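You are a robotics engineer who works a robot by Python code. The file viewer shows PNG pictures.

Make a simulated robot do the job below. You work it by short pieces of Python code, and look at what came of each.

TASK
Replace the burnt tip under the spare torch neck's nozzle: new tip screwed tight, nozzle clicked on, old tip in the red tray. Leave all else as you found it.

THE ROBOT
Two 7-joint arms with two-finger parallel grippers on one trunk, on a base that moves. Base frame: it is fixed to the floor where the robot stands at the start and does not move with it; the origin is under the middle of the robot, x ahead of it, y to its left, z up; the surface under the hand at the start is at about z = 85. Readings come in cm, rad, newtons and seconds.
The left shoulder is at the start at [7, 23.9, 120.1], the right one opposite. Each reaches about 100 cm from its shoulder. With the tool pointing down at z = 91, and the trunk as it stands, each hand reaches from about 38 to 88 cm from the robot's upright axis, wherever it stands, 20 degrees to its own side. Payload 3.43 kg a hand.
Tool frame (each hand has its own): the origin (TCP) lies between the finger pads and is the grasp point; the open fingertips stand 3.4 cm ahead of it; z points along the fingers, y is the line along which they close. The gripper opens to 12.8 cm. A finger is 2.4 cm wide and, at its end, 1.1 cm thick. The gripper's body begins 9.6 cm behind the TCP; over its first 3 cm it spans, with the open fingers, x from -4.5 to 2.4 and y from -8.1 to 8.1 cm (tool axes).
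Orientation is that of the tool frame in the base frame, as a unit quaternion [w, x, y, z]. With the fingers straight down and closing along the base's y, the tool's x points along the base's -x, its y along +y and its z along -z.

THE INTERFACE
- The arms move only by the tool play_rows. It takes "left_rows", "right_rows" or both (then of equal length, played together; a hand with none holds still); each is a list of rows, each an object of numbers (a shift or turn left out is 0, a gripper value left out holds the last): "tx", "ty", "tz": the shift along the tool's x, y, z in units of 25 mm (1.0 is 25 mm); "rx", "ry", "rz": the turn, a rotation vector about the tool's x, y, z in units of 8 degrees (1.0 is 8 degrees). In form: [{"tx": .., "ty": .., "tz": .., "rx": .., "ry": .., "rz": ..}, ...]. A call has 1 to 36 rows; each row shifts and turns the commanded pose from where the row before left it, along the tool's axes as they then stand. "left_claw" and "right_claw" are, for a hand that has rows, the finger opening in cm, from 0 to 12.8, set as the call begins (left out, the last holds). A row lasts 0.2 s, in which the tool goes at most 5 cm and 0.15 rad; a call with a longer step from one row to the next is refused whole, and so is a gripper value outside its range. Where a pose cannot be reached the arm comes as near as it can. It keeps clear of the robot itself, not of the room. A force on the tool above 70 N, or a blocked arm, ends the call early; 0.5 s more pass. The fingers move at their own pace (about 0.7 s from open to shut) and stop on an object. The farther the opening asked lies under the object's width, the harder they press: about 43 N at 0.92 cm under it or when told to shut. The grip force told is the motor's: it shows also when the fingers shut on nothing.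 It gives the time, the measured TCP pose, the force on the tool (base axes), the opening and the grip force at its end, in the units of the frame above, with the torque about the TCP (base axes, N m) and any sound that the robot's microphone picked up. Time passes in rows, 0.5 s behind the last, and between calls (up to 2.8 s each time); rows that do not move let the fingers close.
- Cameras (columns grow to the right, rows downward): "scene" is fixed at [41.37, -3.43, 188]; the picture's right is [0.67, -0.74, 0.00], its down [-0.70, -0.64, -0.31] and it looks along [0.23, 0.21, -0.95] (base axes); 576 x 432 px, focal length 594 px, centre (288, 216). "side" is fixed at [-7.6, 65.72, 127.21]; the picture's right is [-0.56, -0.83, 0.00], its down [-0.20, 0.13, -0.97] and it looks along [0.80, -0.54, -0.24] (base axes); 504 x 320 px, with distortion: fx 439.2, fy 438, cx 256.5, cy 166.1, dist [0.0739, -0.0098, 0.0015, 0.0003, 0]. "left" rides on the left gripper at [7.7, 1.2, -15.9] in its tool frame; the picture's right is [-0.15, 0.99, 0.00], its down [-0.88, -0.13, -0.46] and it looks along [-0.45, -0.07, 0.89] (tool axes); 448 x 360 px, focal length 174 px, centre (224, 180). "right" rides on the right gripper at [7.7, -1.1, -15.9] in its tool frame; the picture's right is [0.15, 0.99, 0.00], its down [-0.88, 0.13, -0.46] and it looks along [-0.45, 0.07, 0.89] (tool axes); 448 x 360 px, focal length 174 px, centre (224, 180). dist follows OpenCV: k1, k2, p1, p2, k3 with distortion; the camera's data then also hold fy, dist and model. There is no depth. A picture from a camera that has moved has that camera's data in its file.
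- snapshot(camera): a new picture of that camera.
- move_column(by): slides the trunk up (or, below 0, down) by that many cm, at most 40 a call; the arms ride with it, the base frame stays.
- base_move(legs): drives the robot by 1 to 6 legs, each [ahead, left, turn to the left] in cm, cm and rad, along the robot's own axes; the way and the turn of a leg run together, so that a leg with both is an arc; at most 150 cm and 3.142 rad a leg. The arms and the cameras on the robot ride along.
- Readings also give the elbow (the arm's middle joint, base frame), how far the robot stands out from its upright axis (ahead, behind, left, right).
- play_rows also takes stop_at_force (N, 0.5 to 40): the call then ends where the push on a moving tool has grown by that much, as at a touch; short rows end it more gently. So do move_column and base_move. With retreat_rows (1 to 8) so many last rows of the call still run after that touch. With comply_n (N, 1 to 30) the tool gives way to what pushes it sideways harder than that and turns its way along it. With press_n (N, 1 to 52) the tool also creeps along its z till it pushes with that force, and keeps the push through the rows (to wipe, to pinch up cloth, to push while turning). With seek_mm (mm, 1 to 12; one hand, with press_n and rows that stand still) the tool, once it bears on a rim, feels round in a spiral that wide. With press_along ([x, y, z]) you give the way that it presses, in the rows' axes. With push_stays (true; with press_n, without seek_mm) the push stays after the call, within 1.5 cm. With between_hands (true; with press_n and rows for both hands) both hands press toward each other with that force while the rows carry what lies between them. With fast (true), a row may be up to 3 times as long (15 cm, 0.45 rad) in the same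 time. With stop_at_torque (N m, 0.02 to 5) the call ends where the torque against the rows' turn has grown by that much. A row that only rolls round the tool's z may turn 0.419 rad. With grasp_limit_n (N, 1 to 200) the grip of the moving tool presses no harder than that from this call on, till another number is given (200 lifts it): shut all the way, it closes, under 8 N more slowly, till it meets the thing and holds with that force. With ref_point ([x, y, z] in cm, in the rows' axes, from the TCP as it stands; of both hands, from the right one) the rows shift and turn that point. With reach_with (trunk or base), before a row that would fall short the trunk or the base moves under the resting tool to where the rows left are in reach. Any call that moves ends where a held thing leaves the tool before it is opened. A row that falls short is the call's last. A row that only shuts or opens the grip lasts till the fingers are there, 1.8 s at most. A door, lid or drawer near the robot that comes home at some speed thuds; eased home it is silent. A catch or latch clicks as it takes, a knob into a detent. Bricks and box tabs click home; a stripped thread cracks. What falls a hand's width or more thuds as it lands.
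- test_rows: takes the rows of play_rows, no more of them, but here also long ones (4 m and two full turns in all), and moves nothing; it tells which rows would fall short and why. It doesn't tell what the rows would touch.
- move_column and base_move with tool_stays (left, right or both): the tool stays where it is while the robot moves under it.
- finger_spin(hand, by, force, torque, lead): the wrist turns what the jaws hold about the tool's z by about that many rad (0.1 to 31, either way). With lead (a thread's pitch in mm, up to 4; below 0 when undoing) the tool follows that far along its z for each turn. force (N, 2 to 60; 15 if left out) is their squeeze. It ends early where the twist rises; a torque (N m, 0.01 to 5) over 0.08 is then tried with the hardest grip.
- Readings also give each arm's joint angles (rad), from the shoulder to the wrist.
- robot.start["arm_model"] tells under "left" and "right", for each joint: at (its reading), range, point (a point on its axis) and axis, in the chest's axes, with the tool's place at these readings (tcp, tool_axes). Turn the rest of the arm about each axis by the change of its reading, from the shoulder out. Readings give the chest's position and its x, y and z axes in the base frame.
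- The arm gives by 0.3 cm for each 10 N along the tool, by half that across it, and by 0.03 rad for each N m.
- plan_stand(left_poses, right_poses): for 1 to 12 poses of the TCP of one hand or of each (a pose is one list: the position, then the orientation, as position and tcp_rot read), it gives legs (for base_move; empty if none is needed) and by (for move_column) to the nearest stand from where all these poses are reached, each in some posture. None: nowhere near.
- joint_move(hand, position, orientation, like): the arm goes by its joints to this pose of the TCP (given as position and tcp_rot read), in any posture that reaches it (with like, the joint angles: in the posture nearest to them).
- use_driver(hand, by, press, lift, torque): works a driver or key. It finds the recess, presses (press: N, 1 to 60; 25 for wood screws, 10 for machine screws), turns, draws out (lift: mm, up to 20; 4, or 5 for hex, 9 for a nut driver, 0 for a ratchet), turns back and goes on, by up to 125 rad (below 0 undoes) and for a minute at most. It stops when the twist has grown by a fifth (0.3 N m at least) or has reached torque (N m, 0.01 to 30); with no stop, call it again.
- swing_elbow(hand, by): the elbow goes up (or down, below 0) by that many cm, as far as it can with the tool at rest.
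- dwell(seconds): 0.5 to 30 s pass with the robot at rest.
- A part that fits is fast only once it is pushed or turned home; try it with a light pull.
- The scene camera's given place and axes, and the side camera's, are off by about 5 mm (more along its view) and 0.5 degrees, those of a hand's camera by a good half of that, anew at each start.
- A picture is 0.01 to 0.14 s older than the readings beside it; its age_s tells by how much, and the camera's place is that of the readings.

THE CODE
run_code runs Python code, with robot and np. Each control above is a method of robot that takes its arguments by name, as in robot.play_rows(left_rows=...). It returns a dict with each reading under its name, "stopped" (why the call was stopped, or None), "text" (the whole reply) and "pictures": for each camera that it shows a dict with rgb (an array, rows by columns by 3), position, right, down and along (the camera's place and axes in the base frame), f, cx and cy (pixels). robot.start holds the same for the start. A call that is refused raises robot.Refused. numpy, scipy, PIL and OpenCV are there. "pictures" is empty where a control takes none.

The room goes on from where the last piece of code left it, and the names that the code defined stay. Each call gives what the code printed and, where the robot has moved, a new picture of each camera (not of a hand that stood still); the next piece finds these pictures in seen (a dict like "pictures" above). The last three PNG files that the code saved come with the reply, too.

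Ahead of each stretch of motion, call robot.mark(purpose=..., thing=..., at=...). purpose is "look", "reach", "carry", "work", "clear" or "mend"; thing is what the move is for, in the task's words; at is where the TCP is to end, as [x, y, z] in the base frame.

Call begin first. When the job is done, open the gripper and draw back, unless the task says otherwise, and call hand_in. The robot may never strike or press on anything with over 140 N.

Request:
begin()

```text
The code runs in /workdir/runs/start0.
time: 0.0
left_position: [50.77, 37.23, 120.78]
left_tcp_rot: [0.0, -0.001, 1.0, 0.0]
left_wrist_force: [0.3, 0.2, 0.2]
left_moment: [0.0, 0.03, 0.01]
left_opening: 12.79
left_grip_force: 0.0
left_joint angles: [-0.382, 2.328, 0.557, 1.862, 2.248, -1.422, 0.599]
left_elbow: [20.67, 53.85, 147.38]
right_position: [59.33, -6.96, 122.16]
right_tcp_rot: [-0.001, 0.0, 1.0, -0.001]
right_wrist_force: [0.9, -0.4, 0.1]
right_moment: [0.02, 0.02, -0.01]
right_opening: 12.8
right_grip_force: 0.1
right_joint angles: [1.822, 0.339, -1.23, 1.525, -1.335, 1.993, -1.864]
right_elbow: [47.03, -35.53, 131.31]
trunk travel left (down, up): [-68.1, 25.9]
robot x, y, heading: [-0.04, 0.14, -0.002]
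stands out: [64.2, 29.9, 62.9, 43.2]
chest position: [0.49, 0.15, 120.06]
chest axes: [[1.0, 0.0, -0.0039], [0.0, 1.0, -0.0011], [0.0039, 0.0011, 1.0]]
at 0 s; pictures: scene, right, left, side
```

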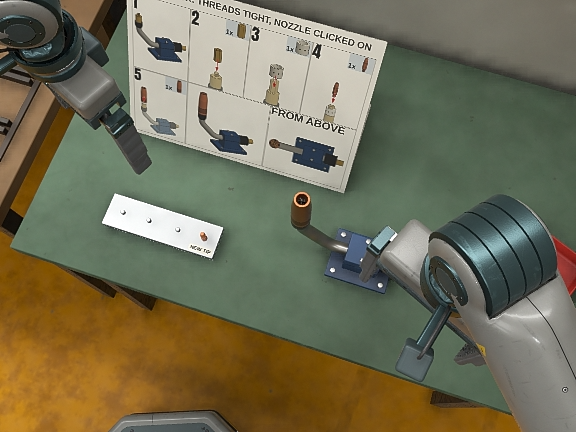

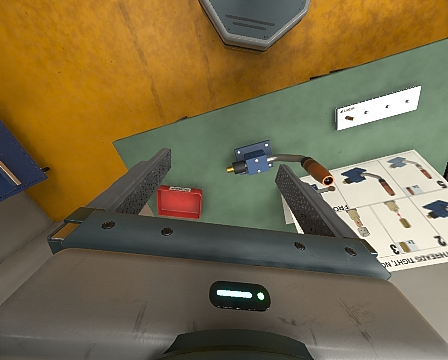

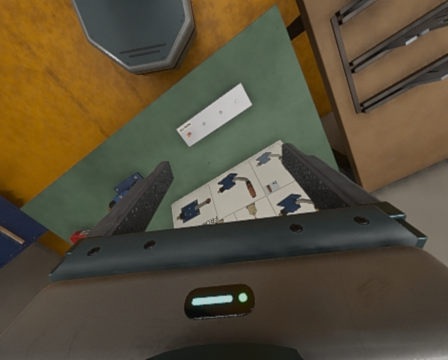

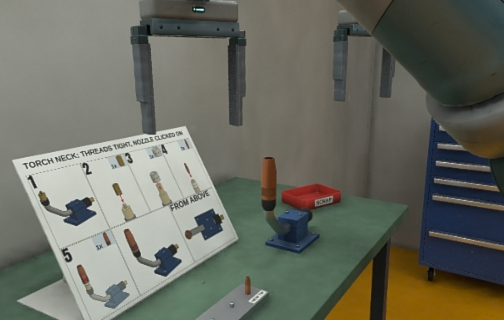

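```python
from PIL import Image
import cv2
S=robot.start
print(S.keys())
P=S['pictures']
for k,v in P.items():
    print(k,{a:(b if a!='rgb' else b.shape) for a,b in v.items()})
def crop(p,box,s,name):
    im=Image.fromarray(p['rgb']).crop(box)
    im=im.resize((im.width*s,im.height*s),Image.BICUBIC); im.save(name)
crop(P['scene'],(120,0,400,200),4,'a.png')
crop(P['side'],(0,110,260,320),4,'b.png')
crop(P['side'],(190,140,350,320),6,'c.png')
print(S['arm_model'])
```

```text
dict_keys(['stopped', 'text', 'time', 'left_position', 'left_tcp_rot', 'left_wrist_force', 'left_moment', 'left_opening', 'left_grip_force', 'left_joint angles', 'left_elbow', 'right_position', 'right_tcp_rot', 'right_wrist_force', 'right_moment', 'right_opening', 'right_grip_force', 'right_joint angles', 'right_elbow', 'trunk travel left (down, up)', 'robot x, y, heading', 'stands out', 'chest position', 'chest axes', 'pictures', 'arm_model'])
scene {'position': array([ 41.37,  -3.43, 188.  ]), 'right': array([ 0.6748, -0.738 ,  0.    ]), 'down': array([-0.7017, -0.6417, -0.3095]), 'along': array([ 0.2284,  0.2089, -0.9509]), 'f': 593.5, 'cx': 288.0, 'cy': 216.0, 'age_s': 0.115, 'rgb': (432, 576, 3)}
right {'position': array([ 51.46,  -8.07, 138.16]), 'right': array([-0.1467,  0.9892, -0.0017]), 'down': array([0.8814, 0.1315, 0.4538]), 'along': array([ 0.4491,  0.0651, -0.8912]), 'f': 174.1, 'cx': 224.0, 'cy': 180.0, 'age_s': 0.095, 'rgb': (360, 448, 3)}
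left {'position': array([ 43.1 ,  38.39, 136.73]), 'right': array([1.457e-01, 9.893e-01, 5.000e-04]), 'down': array([ 0.8806, -0.1299,  0.4556]), 'along': array([ 0.4508, -0.0659, -0.8901]), 'f': 174.1, 'cx': 224.0, 'cy': 180.0, 'age_s': 0.114, 'rgb': (360, 448, 3)}
side {'position': array([ -7.6 ,  65.72, 127.21]), 'right': array([-0.5601, -0.8284,  0.    ]), 'down': array([-0.1976,  0.1336, -0.9711]), 'along': array([ 0.8045, -0.5439, -0.2386]), 'f': 439.2, 'cx': 256.5, 'cy': 166.1, 'fy': 438.0, 'dist': array([ 0.0739, -0.0098,  0.0015,  0.0003,  0.    ]), 'model': 'radial', 'age_s': 0.101, 'rgb': (320, 504, 3)}
{'left': {'at': [-0.3824, 2.32827, 0.55676, 1.86244, 2.24764, -1.42175, 0.59935], 'range': [[-1.15192, 2.96706], [-0.40143, 2.56563], [-2.56563, 2.56563], [0.03491, 2.51327], [-2.86234, 2.86234], [-2.00713, 2.00713], [-3.00197, 3.00197]], 'point': [[6.53, 16.2, 0.08], [6.53, 23.82, 0.09], [9.8, 33.14, 8.3], [20.45, 53.73, 27.61], [30.94, 49.66, 28.11], [49.67, 36.92, 24.83], [49.71, 36.93, 19.33]], 'axis': [[0.0, -1.0, -0.0011], [0.9292, 0.0004, -0.3696], [-0.254, -0.7258, -0.6393], [0.263, 0.5842, -0.7678], [-0.8184, 0.5565, 0.1431], [-0.563, -0.8264, -0.0059], [-0.0079, -0.0018, 1.0]], 'slides': [False, False, False, False, False, False, False], 'tcp': [49.85, 36.96, 1.23], 'tool_axes': [[-1.0, -0.0013, -0.0079], [-0.0013, 1.0, 0.0018], [0.0079, 0.0018, -1.0]]}, 'right': {'at': [1.82195, 0.33824, -1.23098, 1.52472, -1.33483, 1.99352, -1.86384], 'range': [[-1.15192, 2.96706], [-0.40143, 2.56563], [-2.56563, 2.56563], [0.03491, 2.51327], [-2.86234, 2.86234], [-2.00713, 2.00713], [-3.00197, 3.00197]], 'point': [[6.53, -16.46, 0.04], [6.53, -24.07, 0.04], [18.27, -28.34, 3.09], [46.35, -35.4, 11.53], [52.1, -27.22, 16.69], [58.07, -7.24, 26.15], [58.1, -7.24, 20.65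]], 'axis': [[0.0, -1.0, -0.0011], [0.2523, 0.001, -0.9676], [0.9128, -0.3321, 0.2377], [-0.3449, -0.3154, 0.8841], [0.2605, 0.8727, 0.413], [-0.9574, 0.2887, -0.0061], [0.0067, 0.001, -1.0]], 'slides': [False, False, False, False, False, False, False], 'tcp': [58.22, -7.22, 2.55], 'tool_axes': [[-1.0, -0.0001, -0.0067], [-0.0001, 1.0, 0.001], [0.0067, 0.001, -1.0]]}}
at 0 s; pictures: a.png, b.png, c.png
```

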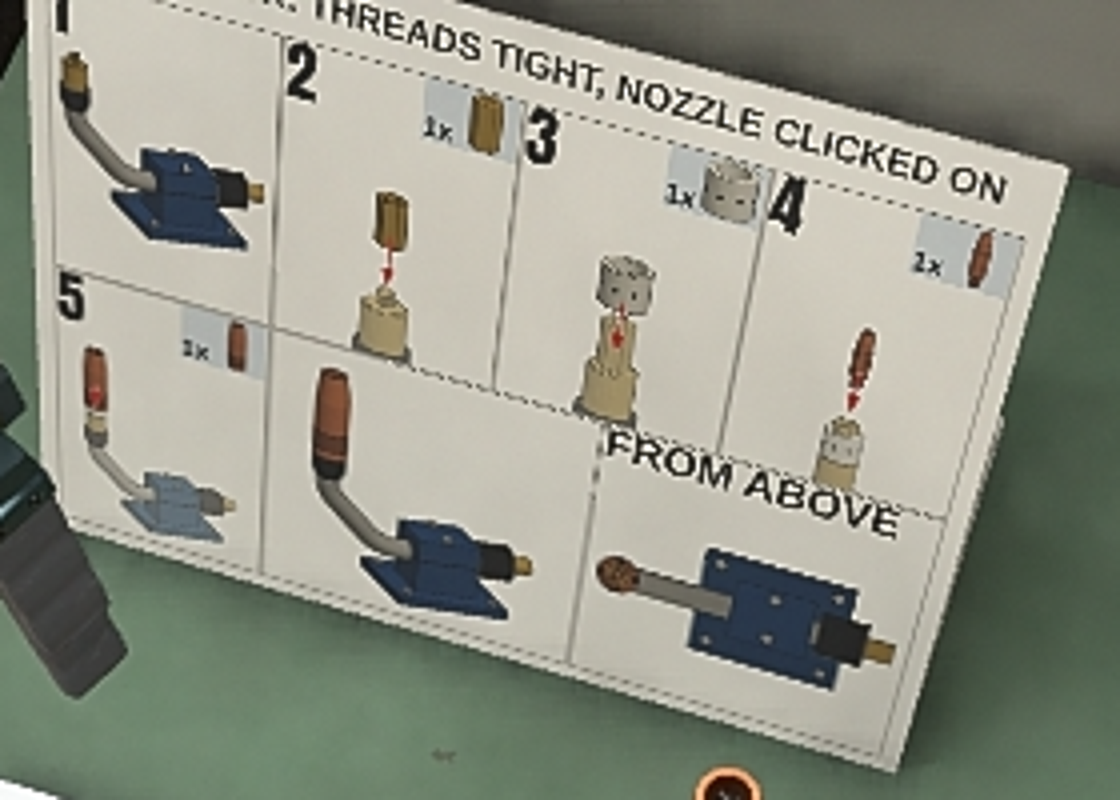

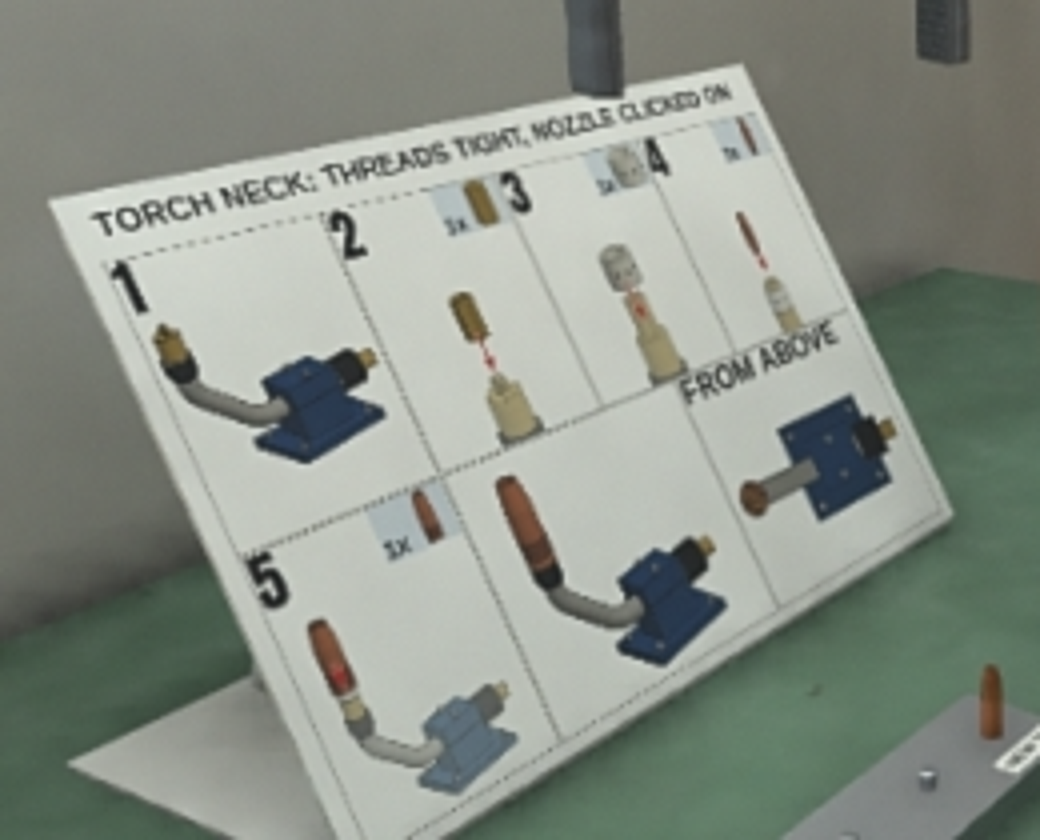

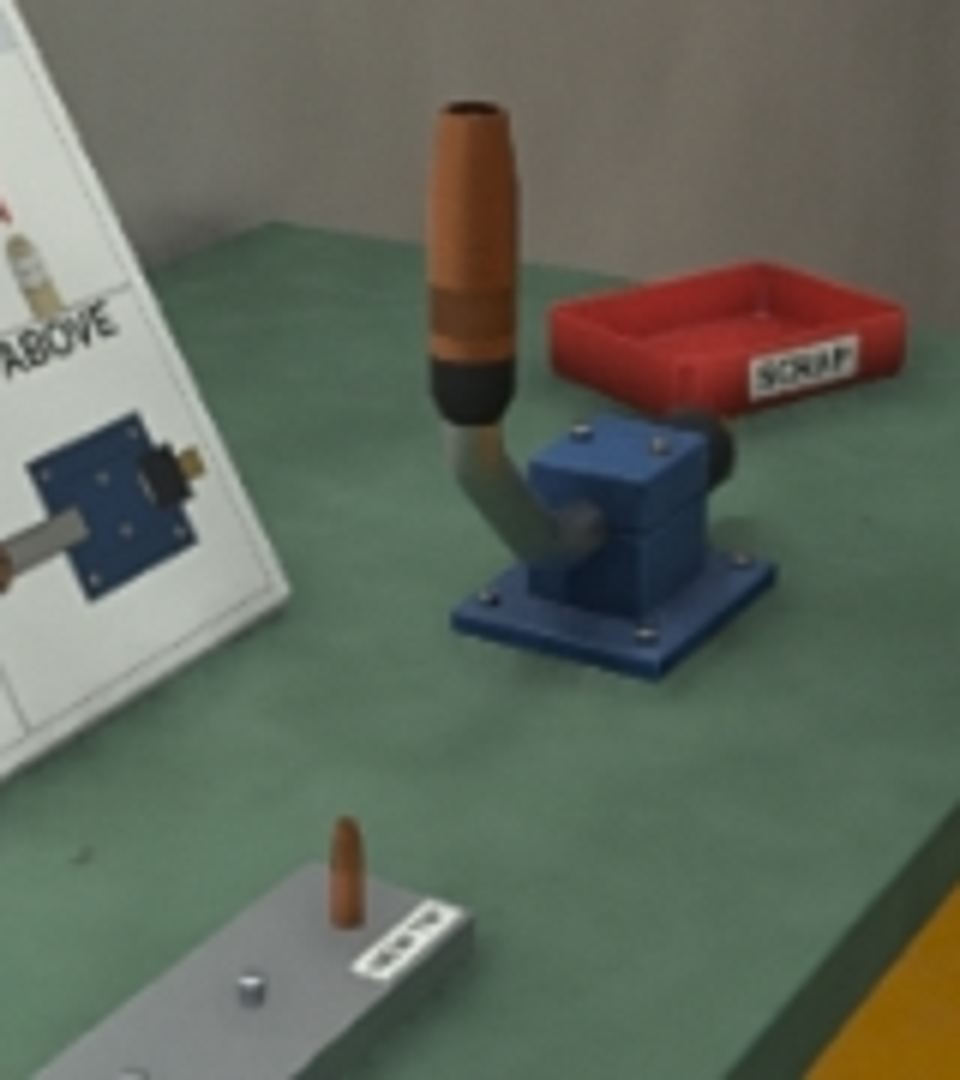

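```python
def avg(cam,n=6):
    ps=[robot.snapshot(camera=cam)['pictures'][cam] for _ in range(n)]
    p=dict(ps[-1]); p['rgb']=np.mean([q['rgb'].astype(float) for q in ps],0).round().astype(np.uint8); return p
A={c:avg(c) for c in ['scene','side','left','right']}
crop(A['scene'],(270,180,400,300),8,'a.png')
crop(A['scene'],(95,180,235,270),8,'b.png')
crop(A['right'],(145,85,425,235),4,'c.png')
```

```text
at 0 s; pictures: a.png, b.png, c.png
```

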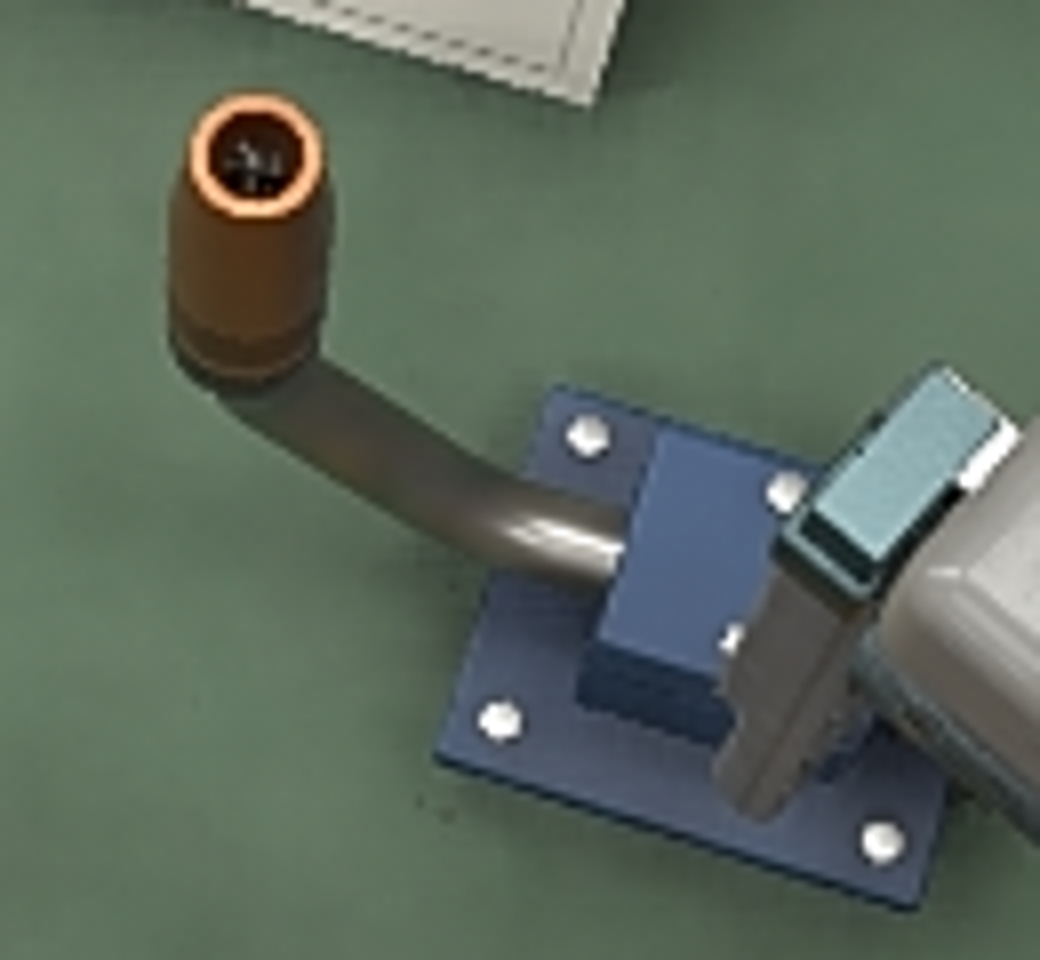

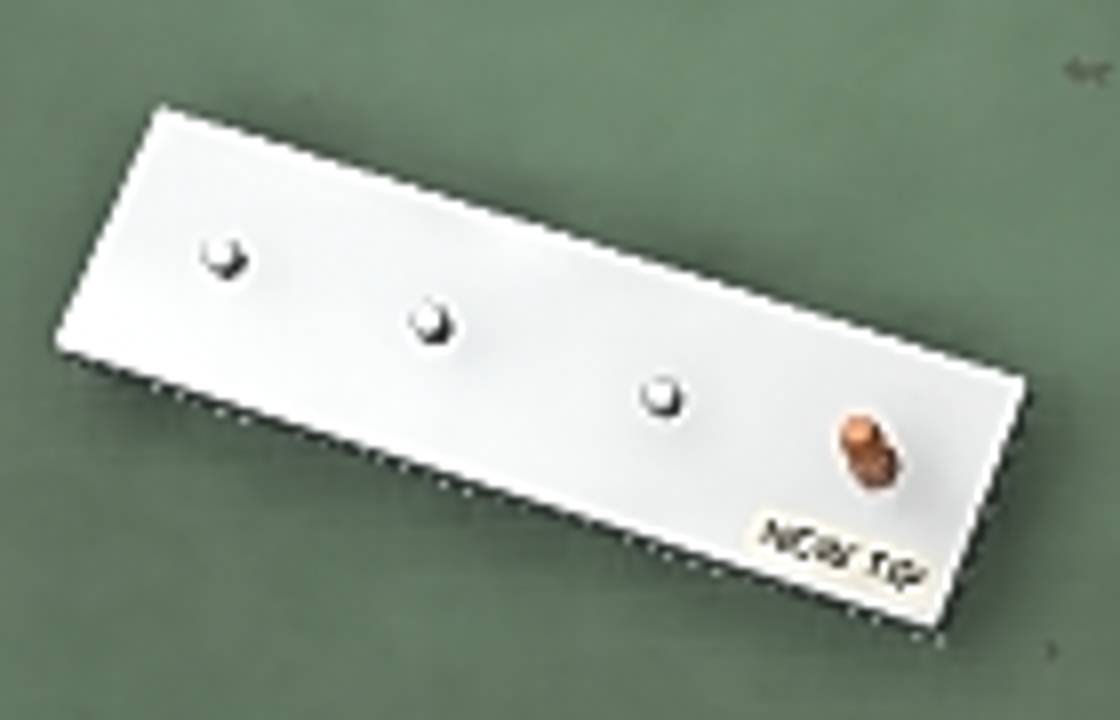

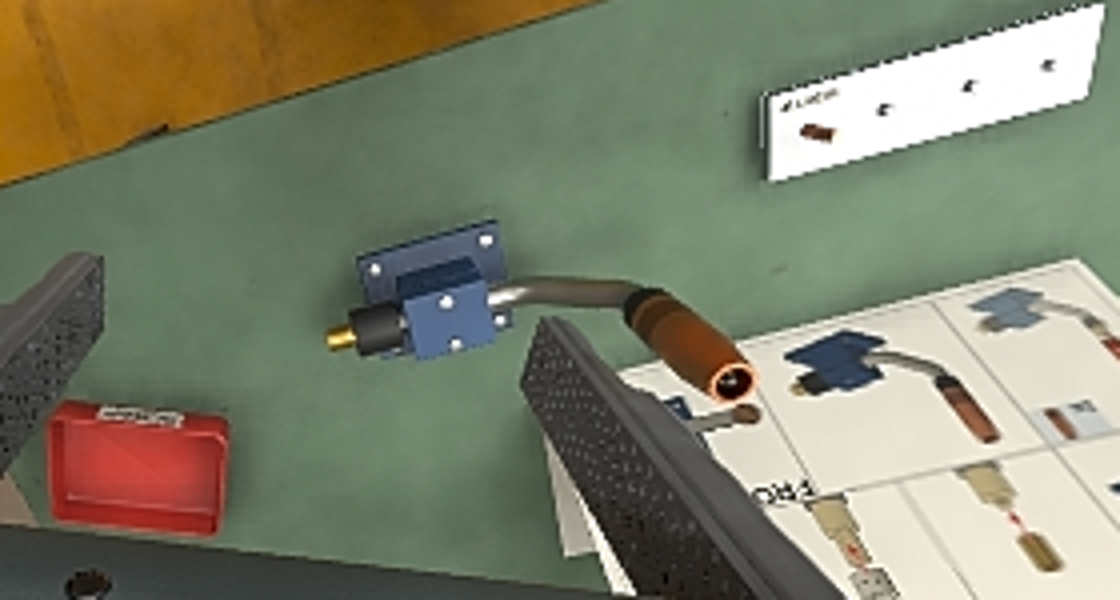

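```python
from scipy.spatial.transform import Rotation as Rot
from scipy.optimize import least_squares
def Rm(p):
    M=np.array([p['right'],p['down'],p['along']]); u,s,vt=np.linalg.svd(M); return u@vt
def proj(p,X):
    X=np.atleast_2d(np.array(X,float)); c=(X-p['position'])@Rm(p).T
    x=c[:,0]/c[:,2]; y=c[:,1]/c[:,2]
    if 'dist' in p:
        k1,k2,p1,p2,k3=p['dist']; r2=x*x+y*y; g=1+k1*r2+k2*r2**2+k3*r2**3
        x,y=x*g+2*p1*x*y+p2*(r2+2*x*x), y*g+p1*(r2+2*y*y)+2*p2*x*y
    return np.stack([p['f']*x+p['cx'],p.get('fy',p['f'])*y+p['cy']],1).squeeze()
def ray(p,uv):
    if 'dist' in p:
        K=np.array([[p['f'],0,p['cx']],[0,p['fy'],p['cy']],[0,0,1.]])
        x,y=cv2.undistortPoints(np.array([[uv]],float),K,np.array(p['dist']))[0,0]
    else: x,y=(uv[0]-p['cx'])/p['f'],(uv[1]-p['cy'])/p['f']
    d=np.array([x,y,1.])@Rm(p); return d/np.linalg.norm(d)
def onz(p,uv,z):
    d=ray(p,uv); return p['position']+d*(z-p['position'][2])/d[2]
def tri(obs):
    M=np.zeros((3,3));b=np.zeros(3)
    for p,uv in obs:
        d=ray(p,uv);Q=np.eye(3)-np.outer(d,d);M+=Q;b+=Q@p['position']
    X=np.linalg.solve(M,b); return X,[np.round(proj(p,X)-uv,1) for p,uv in obs]
np.set_printoptions(precision=3,suppress=True)
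sc,si,le,ri=A['scene'],A['side'],A['left'],A['right']
F={'noz':[(sc,(302,199.4)),(ri,(328,180.5)),(si,(269,157.8))],
'tip':[(sc,(202.4,234.1)),(si,(247.8,276.3)),(ri,(353.2,119))],
'pin1':[(sc,(95+660/8,180+394/8)),(si,(190+251/6,140+979/6)),(ri,(145+886/4,85+110/4))],
'scr1':[(sc,(270+500/8,180+719/8)),(si,(190+647/6,140+632/6)),(ri,(145+486/4,85+240/4))],
'scr2':[(sc,(270+587/8,180+435/8)),(si,(190+489/6,140+594/6)),(ri,(145+500/4,85+320/4))],
'scr3':[(sc,(270+881/8,180+842/8)),(si,(190+741/6,140+556/6)),(ri,(145+375/4,85+269/4))]}
for k,o in F.items(): print(k,*tri(o))
crop(A['left'],(60,70,300,250),5,'a.png')
crop(A['side'],(240,145,350,265),9,'b.png')
crop(A['side'],(190,265,280,320),12,'c.png')
```

```text
noz [ 63.906  14.436 107.454] [array([0.1, 0.3]), array([-0.4, -0.5]), array([-0.6, -0.4])]
tip [52.751 26.894 89.328] [array([ 0.7, -0.2]), array([-0.5, -0.1]), array([ 0.3, -0.7])]
pin1 [50.664 31.569 86.703] [array([0.8, 0.1]), array([-0.9, -0.3]), array([ 0.2, -0.7])]
scr1 [63.743  6.516 86.223] [array([-0.2, -0.1]), array([-1. , -0.5]), array([-0.5, -0.7])]
scr2 [69.933  9.321 86.223] [array([-0.1, -0. ]), array([-0.9, -0.5]), array([-0.4, -0.6])]
scr3 [67.286 -1.352 86.21 ] [array([-0.3, -0.3]), array([-0.6, -0.3]), array([-0.5, -0.5])]
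at 0 s; pictures: a.png, b.png, c.png
```

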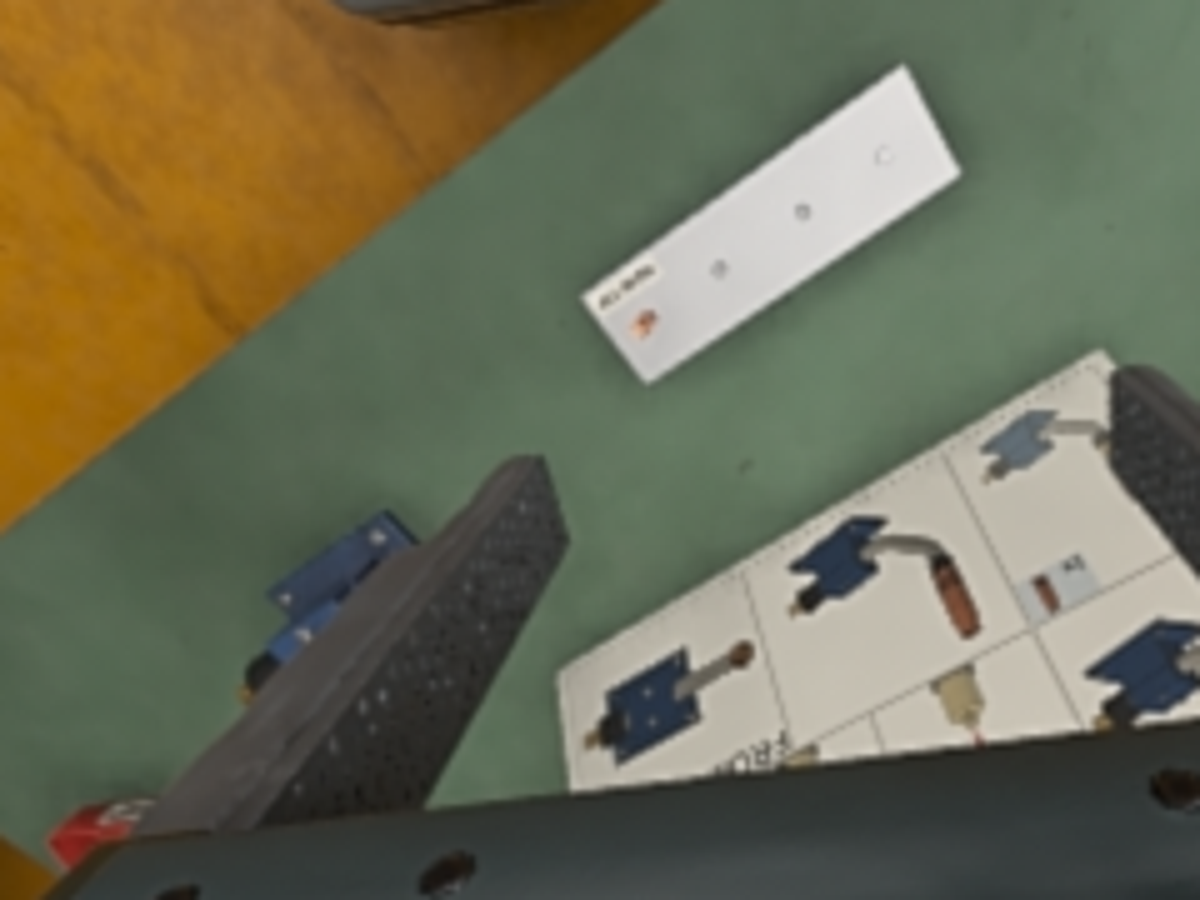

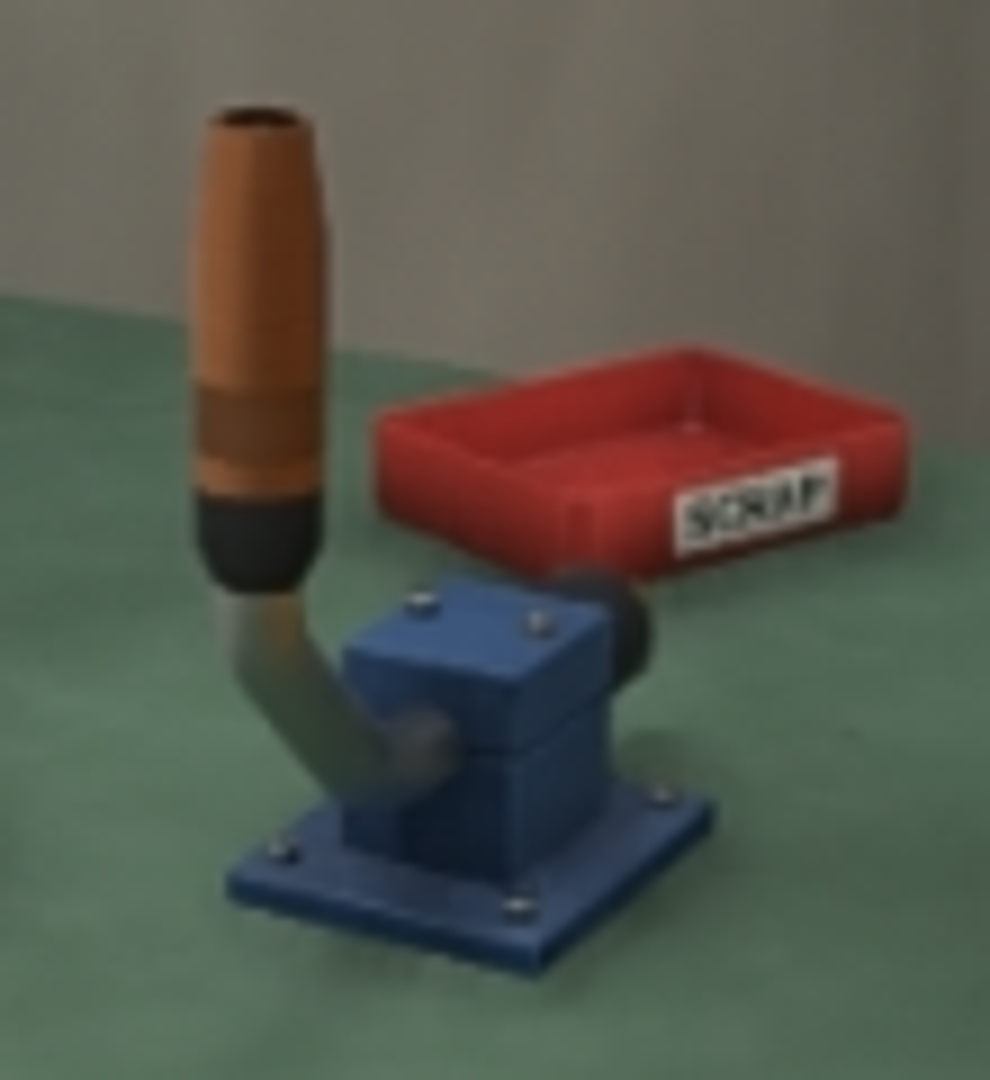

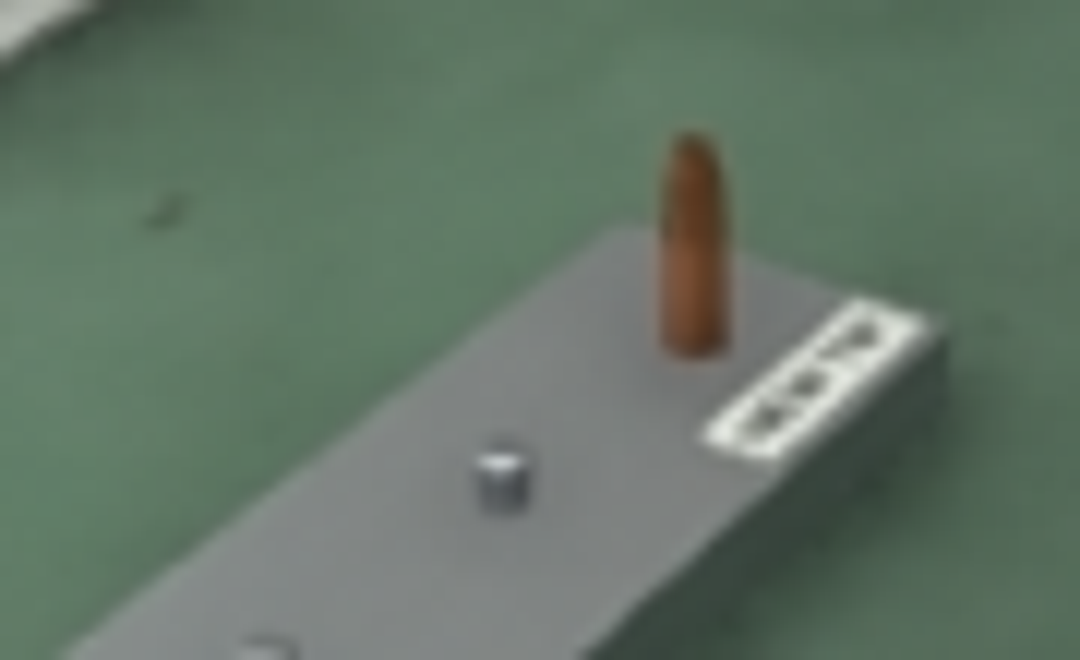

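```python
def Rq(q): return Rot.from_quat([q[1],q[2],q[3],q[0]]).as_matrix()
def pose(r,h): return np.array(r[h+'_position'],float),Rq(r[h+'_tcp_rot'])
def fcorners(r,h):
    p,R=pose(r,h);o=r[h+'_opening']/2
    return np.array([p+R@np.array([x,s*y,3.4]) for s in(-1,1) for y in (o,o+1.1) for x in(-1.2,1.2)])
from PIL import ImageDraw
def cropm(p,box,s,name,pts=None,gain=1):
    im=Image.fromarray(np.clip(p['rgb'].astype(float)*gain,0,255).astype(np.uint8)).crop(box)
    im=im.resize((im.width*s,im.height*s),Image.BICUBIC); d=ImageDraw.Draw(im)
    if pts is not None:
        for u,v in np.atleast_2d(proj(p,pts)):
            x,y=(u-box[0])*s,(v-box[1])*s; d.ellipse((x-2,y-2,x+2,y+2),fill=(0,255,255))
    if name: im.save(name)
    return im
cropm(ri,(130,135,310,215),7,'a.png',fcorners(S,'right'),1.4)
cropm(le,(135,125,315,205),7,'b.png',fcorners(S,'left'),1.4)
cropm(si,(125,60,405,145),5,'c.png',np.vstack([fcorners(S,'left'),fcorners(S,'right')]),1.6)
print('card BR',tri([(sc,(344.3,193.2)),(si,(238,239.3)),(le,(171.6,204))]))
print('card TR',tri([(sc,(387,42)),(si,(185.8,126))]))
print('tray',tri([(ri,(145+228/4,85+418/4)),(si,(240+575/9,145+492/9))]),tri([(ri,(145+220/4,85+533/4)),(si,(240+372/9,145+418/9))]),tri([(ri,(145+52/4,85+522/4)),(si,(240+695/9,145+345/9))]),tri([(ri,(145+55/4,85+405/4)),(si,(240+912/9,145+415/9))]))
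print(S['left_position'],S['left_tcp_rot'],le['position'])
```

```text
card BR (array([76.276, 14.46 , 84.971]), [array([-0.3,  0.7]), array([-0.3,  0.1]), array([-0.1,  0.3])])
card TR (array([ 89.901,  20.753, 111.349]), [array([0.4, 1.7]), array([-0.9, -0.5])])
tray (array([ 81.301, -10.802,  88.751]), [array([0.7, 1.2]), array([1.5, 0.7])]) (array([ 92.767, -10.864,  88.548]), [array([-0.3, -0.6]), array([-0.7, -0.4])]) (array([ 93.756, -25.863,  88.448]), [array([-0.5, -0.8]), array([-1. , -0.5])]) (array([ 81.688, -24.994,  88.911]), [array([0.1, 0.1]), array([0.2, 0.1])])
[50.77, 37.23, 120.78] [0.0, -0.001, 1.0, 0.0] [ 43.1   38.39 136.73]
at 0 s; pictures: a.png, b.png, c.png
```

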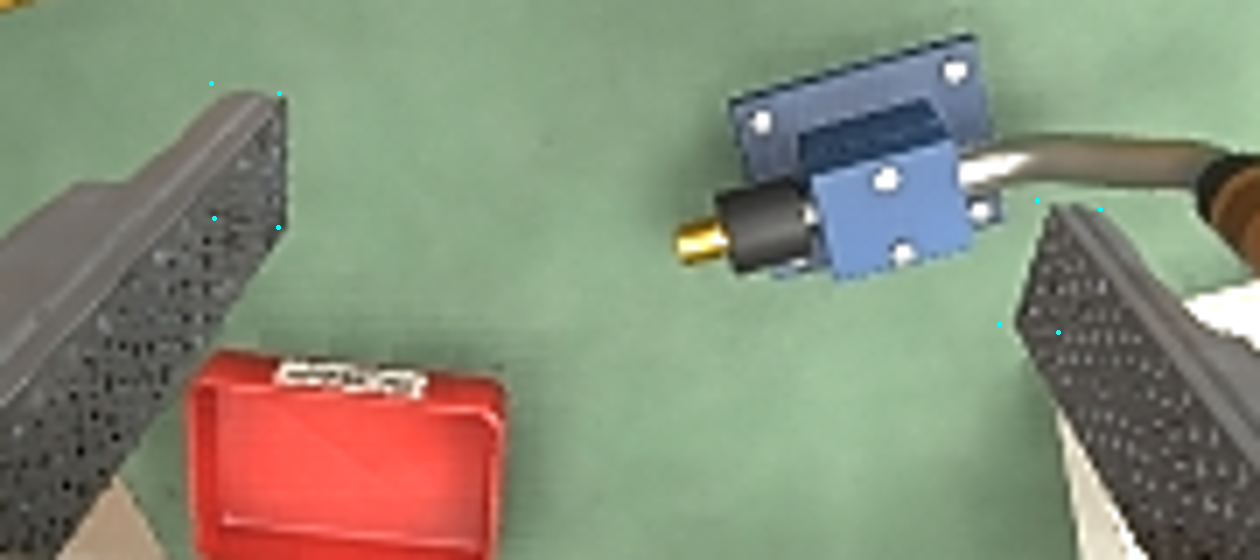

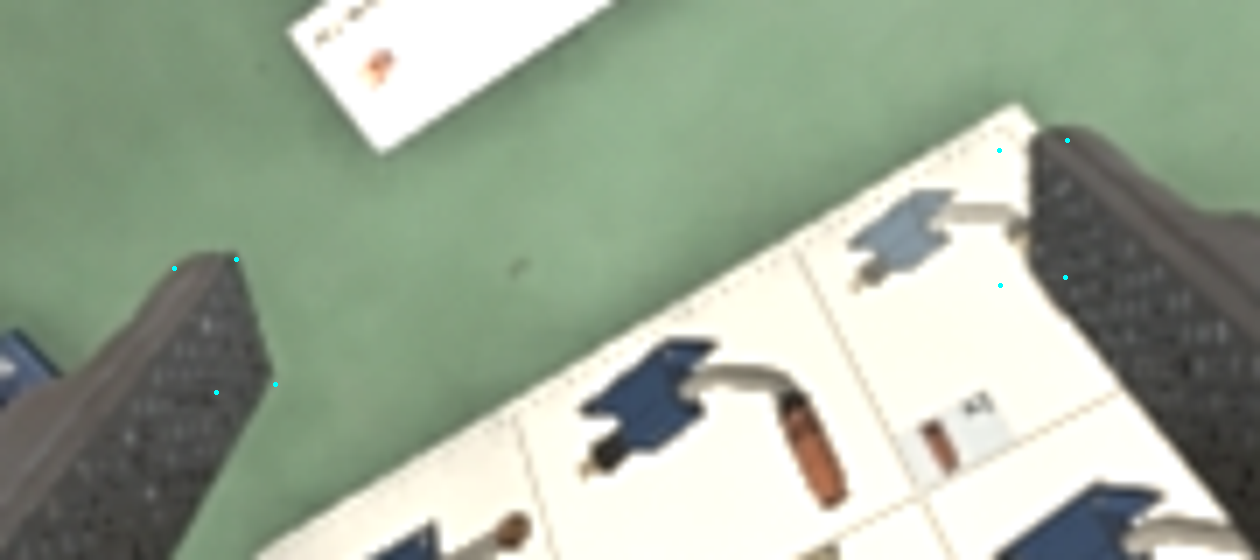

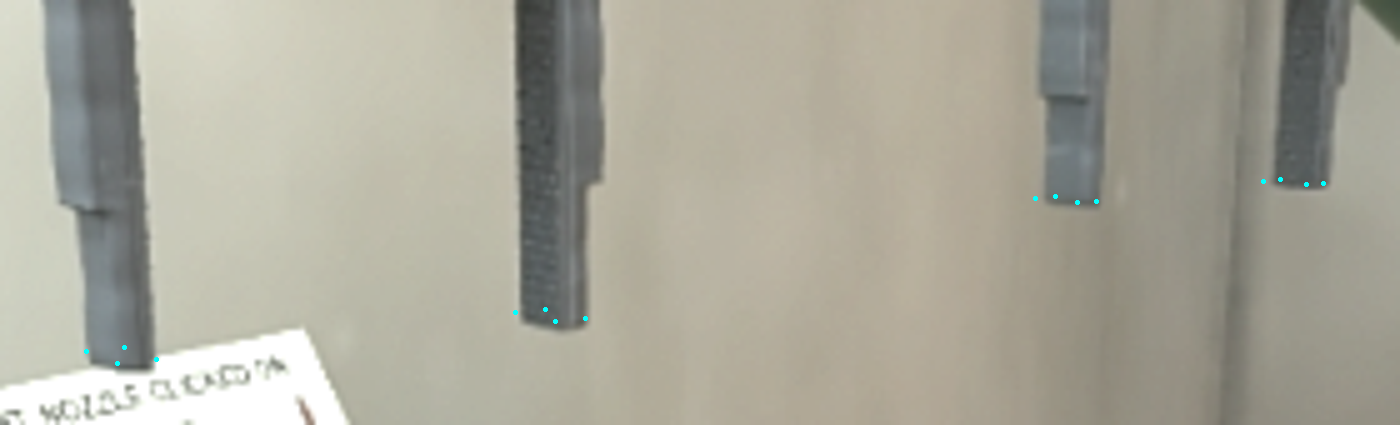

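```python
R0=np.diag([-1.,1,-1])
def Ryaw(deg): return Rot.from_euler('z',deg,degrees=True).as_matrix()@R0
from scipy.interpolate import PchipInterpolator
def poses2rows(p,R,ps,Rs):
    rows=[]
    for q,Q in zip(ps,Rs):
        t=R.T@(q-p)/2.5; w=Rot.from_matrix(R.T@Q).as_rotvec()/np.radians(8)
        rows.append(dict(tx=float(t[0]),ty=float(t[1]),tz=float(t[2]),rx=float(w[0]),ry=float(w[1]),rz=float(w[2]))); p,R=q,Q
    return rows
def path(p,R,wps,R1=None,n=None,step=3.0,rot=(0,1),ease=True):
    W=np.vstack([p]+[np.array(w,float) for w in wps]); s=np.r_[0,np.cumsum(np.linalg.norm(np.diff(W,axis=0),axis=1)+1e-6)]
    f=PchipInterpolator(s,W,axis=0)
    if R1 is None: R1=R
    w=Rot.from_matrix(R.T@R1).as_rotvec()
    if n is None: n=int(max(2,np.ceil(1.3*s[-1]/step),np.ceil(1.35*np.linalg.norm(w)/0.14/(rot[1]-rot[0]))))
    v=np.ones(n)
    if ease and n>=5:
        k=max(1,min(3,n//4)); v[:k]=np.arange(1,k+1)/(k+1); v[-k:]=v[:k][::-1]
    u=np.cumsum(v)/v.sum()
    ps=f(u*s[-1]); a=np.clip((u-rot[0])/(rot[1]-rot[0]),0,1)
    return poses2rows(p,R,ps,[R@Rot.from_rotvec(w*x).as_matrix() for x in a])
def show(r,hs=('left','right')):
    print('t',r['time'],'stopped',r['stopped'])
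    for h in hs:
        p,R=pose(r,h); e=Rot.from_matrix(R@R0.T).as_euler('zxy',degrees=True)
        print(h,p,'yaw/tilt',e,'F',r[h+'_wrist_force'],'M',r[h+'_moment'],'open',r[h+'_opening'],'grip',r[h+'_grip_force'],'q',r[h+'_joint angles'])
    for l in r['text'].splitlines():
        if not l.startswith(('left_','right_','time','chest','stands','trunk','robot x')): print('  |',l)
def quat(R):
    q=Rot.from_matrix(R).as_quat(); return [float(q[3]),*map(float,q[:3])]
cur=S
rowsL=path(*pose(S,'left'),[(62.5,17,117.5),(63.9,14.4,113)],R0)
print(len(rowsL),robot.test_rows(left_rows=rowsL)['text'])
p,R=pose(S,'right')
for yaw in (0,30,60):
    ps=[np.array(x,float) for x in [(63.9,14.4,114),(63.9,14.4,108),(63.9,14.4,114),(86,-17,104),(86,-17,93),(86,-17,104),(55,10,114),(52.75,26.9,100),(52.75,26.9,91),(52.75,26.9,110),(63.9,14.4,114)]]
    print(yaw,robot.test_rows(right_rows=poses2rows(p,R,ps,[Ryaw(yaw)]*len(ps)))['text'])
```

```text
13 left hand would fall short: row 10, 11, 12 (row 10: joint 1, 2 at its end (1 is at the shoulder); short by 2.4 cm and 0.0 rad; another posture of the arm reaches the last pose; with reach_with the robot looks for a place from which the rows are in reach)
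0 right hand would fall short: row 4, 5, 6, 8, 9, 10 (row 4: the arm is stretched; short by 5.3 cm and 0.0 rad; another posture of the arm reaches the last pose; with reach_with the robot looks for a place from which the rows are in reach)
30 right hand would fall short: row 4, 5, 6, 7, 8, 9, 10 (row 4: joint 7 at its end (1 is at the shoulder); short by 13.8 cm and 0.0 rad; another posture of the arm reaches the last pose; with reach_with the robot looks for a place from which the rows are in reach)
60 right hand would fall short: row 3, 4, 5, 6, 7, 8, 9, 10 (row 3: joint 7 at its end (1 is at the shoulder); short by 0.5 cm and 0.0 rad; another posture of the arm reaches the last pose; with reach_with the robot looks for a place from which the rows are in reach)
at 0 s; pictures: scene, side
```

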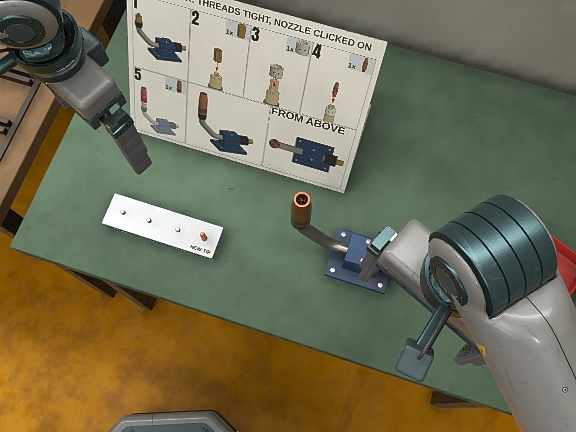

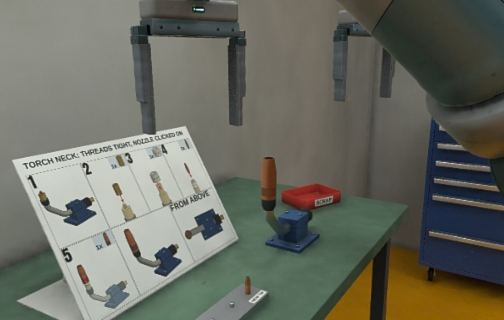

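```python
AM=S['arm_model']
def fk(h,q,chest=None,CA=None):
    m=AM[h]; R=np.eye(3); t=np.zeros(3); pts=[];axs=[]
    for i in range(7):
        a=np.array(m['axis'][i]);a=a/np.linalg.norm(a); p0=np.array(m['point'][i])
        pts.append(R@p0+t);axs.append(R@a)
        Ri=Rot.from_rotvec(a*(q[i]-m['at'][i])).as_matrix()
        t=R@(p0-Ri@p0)+t; R=R@Ri
    c=np.array(S['chest position']) if chest is None else chest
    C=np.array(S['chest axes']).T if CA is None else CA
    return c+C@(R@np.array(m['tcp'])+t), C@R@np.array(m['tool_axes']).T, c+np.array(pts)@C.T, np.array(axs)@C.T
for h in AM: 
    x=fk(h,S[h+'_joint angles']); print(x[0],x[1].round(3).tolist(),x[2][3])
def ik(h,q,p,R,chest,it=60,k=0.15):
    q=np.array(q,float); rg=np.array(AM[h]['range']); mid=rg.mean(1); hw=(rg[:,1]-rg[:,0])/2
    for i in range(it):
        x,Q,pts,axs=fk(h,q,chest)
        e=np.r_[(p-x)/30,Rot.from_matrix(R@Q.T).as_rotvec()]
        J=np.vstack([np.cross(axs,x-pts).T/30,axs.T])
        Jp=J.T@np.linalg.inv(J@J.T+1e-3*np.eye(6))
        z=(q-mid)/hw; g=-k*z**7/hw*(i<it-8)
        dq=Jp@e+(np.eye(7)-Jp@J)@g; dq*=min(1,0.2/np.abs(dq).max())
        q=np.clip(q+dq,rg[:,0],rg[:,1])
    return q,np.linalg.norm(e),pts[3]
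for dz in (0,12,22):
    ch=np.array(S['chest position'])+[0,0,dz]
    print('dz',dz)
    for h,L in (('left',[((50.8,37.2,121),0),((63.9,14.4,113),0),((63.9,14.4,104),0),((50,45,120),0)]),('right',[((59.3,-7,122),0),((63.9,14.4,108),30),((85,-17,93),5),((52.75,26.9,91),40),((63.9,14.4,110),30)])):
        q=S[h+'_joint angles']
        for p,y in L:
            q,e,el=ik(h,q,np.array(p,float),Ryaw(y),ch,it=120,k=.5); print(' ',h,p,y,q.round(2),round(e,3),el.round(0))
print(robot.plan_stand(left_poses=[[63.9,14.4,z]+quat(R0) for z in (104,114)],right_poses=[list(p)+quat(Ryaw(y)) for p,y in [((63.9,14.4,108),30),((85,-17,93),5),((52.75,26.9,91),40),((63.9,14.4,114),30)]])['text'])
```

```text
[ 50.348  37.113 121.085] [[-1.0, -0.001, 0.004], [-0.001, 1.0, 0.0], [-0.004, 0.0, -1.0]] [ 21.033  53.918 147.53 ]
[ 58.728  -7.083 122.427] [[-1.0, 0.0, 0.004], [0.0, 1.0, 0.001], [-0.004, 0.001, -1.0]] [ 46.875 -35.27  131.451]
dz 0
  left (50.8, 37.2, 121) 0 [-0.51  2.24  0.76  1.85  2.16 -1.54  0.68] 0.0 [ 23.  56. 144.]
  left (63.9, 14.4, 113) 0 [-1.08  2.57  1.23  1.54  2.01 -1.49  0.98] 0.196 [ 41.  45. 137.]
  left (63.9, 14.4, 104) 0 [-1.15  2.57  1.15  1.62  1.92 -1.34  1.02] 0.189 [ 42.  45. 134.]
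  left (50, 45, 120) 0 [-0.37  2.17  0.55  1.79  2.13 -1.54  0.49] 0.0 [ 19.  58. 143.]
  right (59.3, -7, 122) 0 [ 2.19  0.35 -1.84  1.51 -0.99  1.58 -2.06] 0.0 [ 41. -35. 143.]
  right (63.9, 14.4, 108) 30 [ 1.84 -0.13 -1.71  1.06 -1.25  1.56 -2.5 ] 0.0 [ 48. -15. 131.]
  right (85, -17, 93) 5 [ 1.53 -0.04 -1.64  0.11 -1.51  1.51 -3.  ] 0.071 [ 50. -23. 118.]
  right (52.75, 26.9, 91) 40 [ 1.19 -0.4  -1.65  0.03 -1.57  1.51 -3.  ] 1.152 [ 42.  -4. 106.]
  right (63.9, 14.4, 110) 30 [ 1.69 -0.4  -1.66  0.03 -1.63  1.73 -3.  ] 0.697 [ 45.  -4. 124.]
dz 12
  left (50.8, 37.2, 121) 0 [-0.63  2.2   0.65  2.    2.   -1.3   0.75] 0.0 [ 25.  58. 152.]
  left (63.9, 14.4, 113) 0 [-1.15  2.57  1.09  1.63  1.91 -1.27  1.03] 0.217 [ 42.  45. 146.]
  left (63.9, 14.4, 104) 0 [-1.15  2.57  0.93  1.65  1.87 -1.06  1.05] 0.36 [ 42.  45. 145.]
  left (50, 45, 120) 0 [-0.51  2.1   0.46  1.94  1.97 -1.32  0.57] 0.0 [ 21.  60. 151.]
  right (59.3, -7, 122) 0 [ 1.99  0.39 -1.81  1.67 -1.2   1.47 -1.93] 0.0 [ 45. -37. 148.]
  right (63.9, 14.4, 108) 30 [ 1.64 -0.11 -1.71  1.11 -1.44  1.47 -2.45] 0.0 [ 49. -16. 135.]
  right (85, -17, 93) 5 [ 1.37 -0.04 -1.65  0.11 -1.52  1.35 -3.  ] 0.115 [ 49. -23. 124.]
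  right (52.75, 26.9, 91) 40 [ 1.17 -0.4  -1.59  0.03 -1.52  1.39 -3.  ] 0.933 [ 42.  -4. 117.]
  right (63.9, 14.4, 110) 30 [ 1.53 -0.4  -1.61  0.03 -1.59  1.6  -3.  ] 0.575 [ 45.  -4. 130.]
dz 22
  left (50.8, 37.2, 121) 0 [-0.77  2.22  0.53  2.06  1.85 -1.08  0.82] 0.0 [ 28.  57. 160.]
  left (63.9, 14.4, 113) 0 [-1.15  2.57  0.91  1.65  1.86 -1.04  1.06] 0.381 [ 42.  45. 155.]
  left (63.9, 14.4, 104) 0 [-1.15  2.57  0.78  1.64  1.81 -0.85  1.1 ] 0.607 [ 42.  45. 155.]
  left (50, 45, 120) 0 [-0.66  2.11  0.37  1.99  1.84 -1.09  0.62] 0.0 [ 24.  60. 158.]
  right (59.3, -7, 122) 0 [ 1.79  0.41 -1.79  1.73 -1.39  1.41 -1.86] 0.0 [ 47. -38. 150.]
  right (63.9, 14.4, 108) 30 [ 1.47 -0.13 -1.71  1.06 -1.6   1.41 -2.47] 0.0 [ 49. -15. 137.]
  right (85, -17, 93) 5 [ 1.24 -0.07 -1.62  0.03 -1.55  1.21 -3.  ] 0.206 [ 48. -22. 128.]
  right (52.75, 26.9, 91) 40 [ 1.06 -0.4  -1.56  0.03 -1.55  1.18 -3.  ] 0.849 [ 40.  -4. 124.]
  right (63.9, 14.4, 110) 30 [ 1.46 -0.4  -1.54  0.03 -1.56  1.49 -3.  ] 0.494 [ 45.  -4. 138.]
legs: [[15.0, 0.0, 0.0]]
by: 0.0
at 0 s; pictures: scene, side
```

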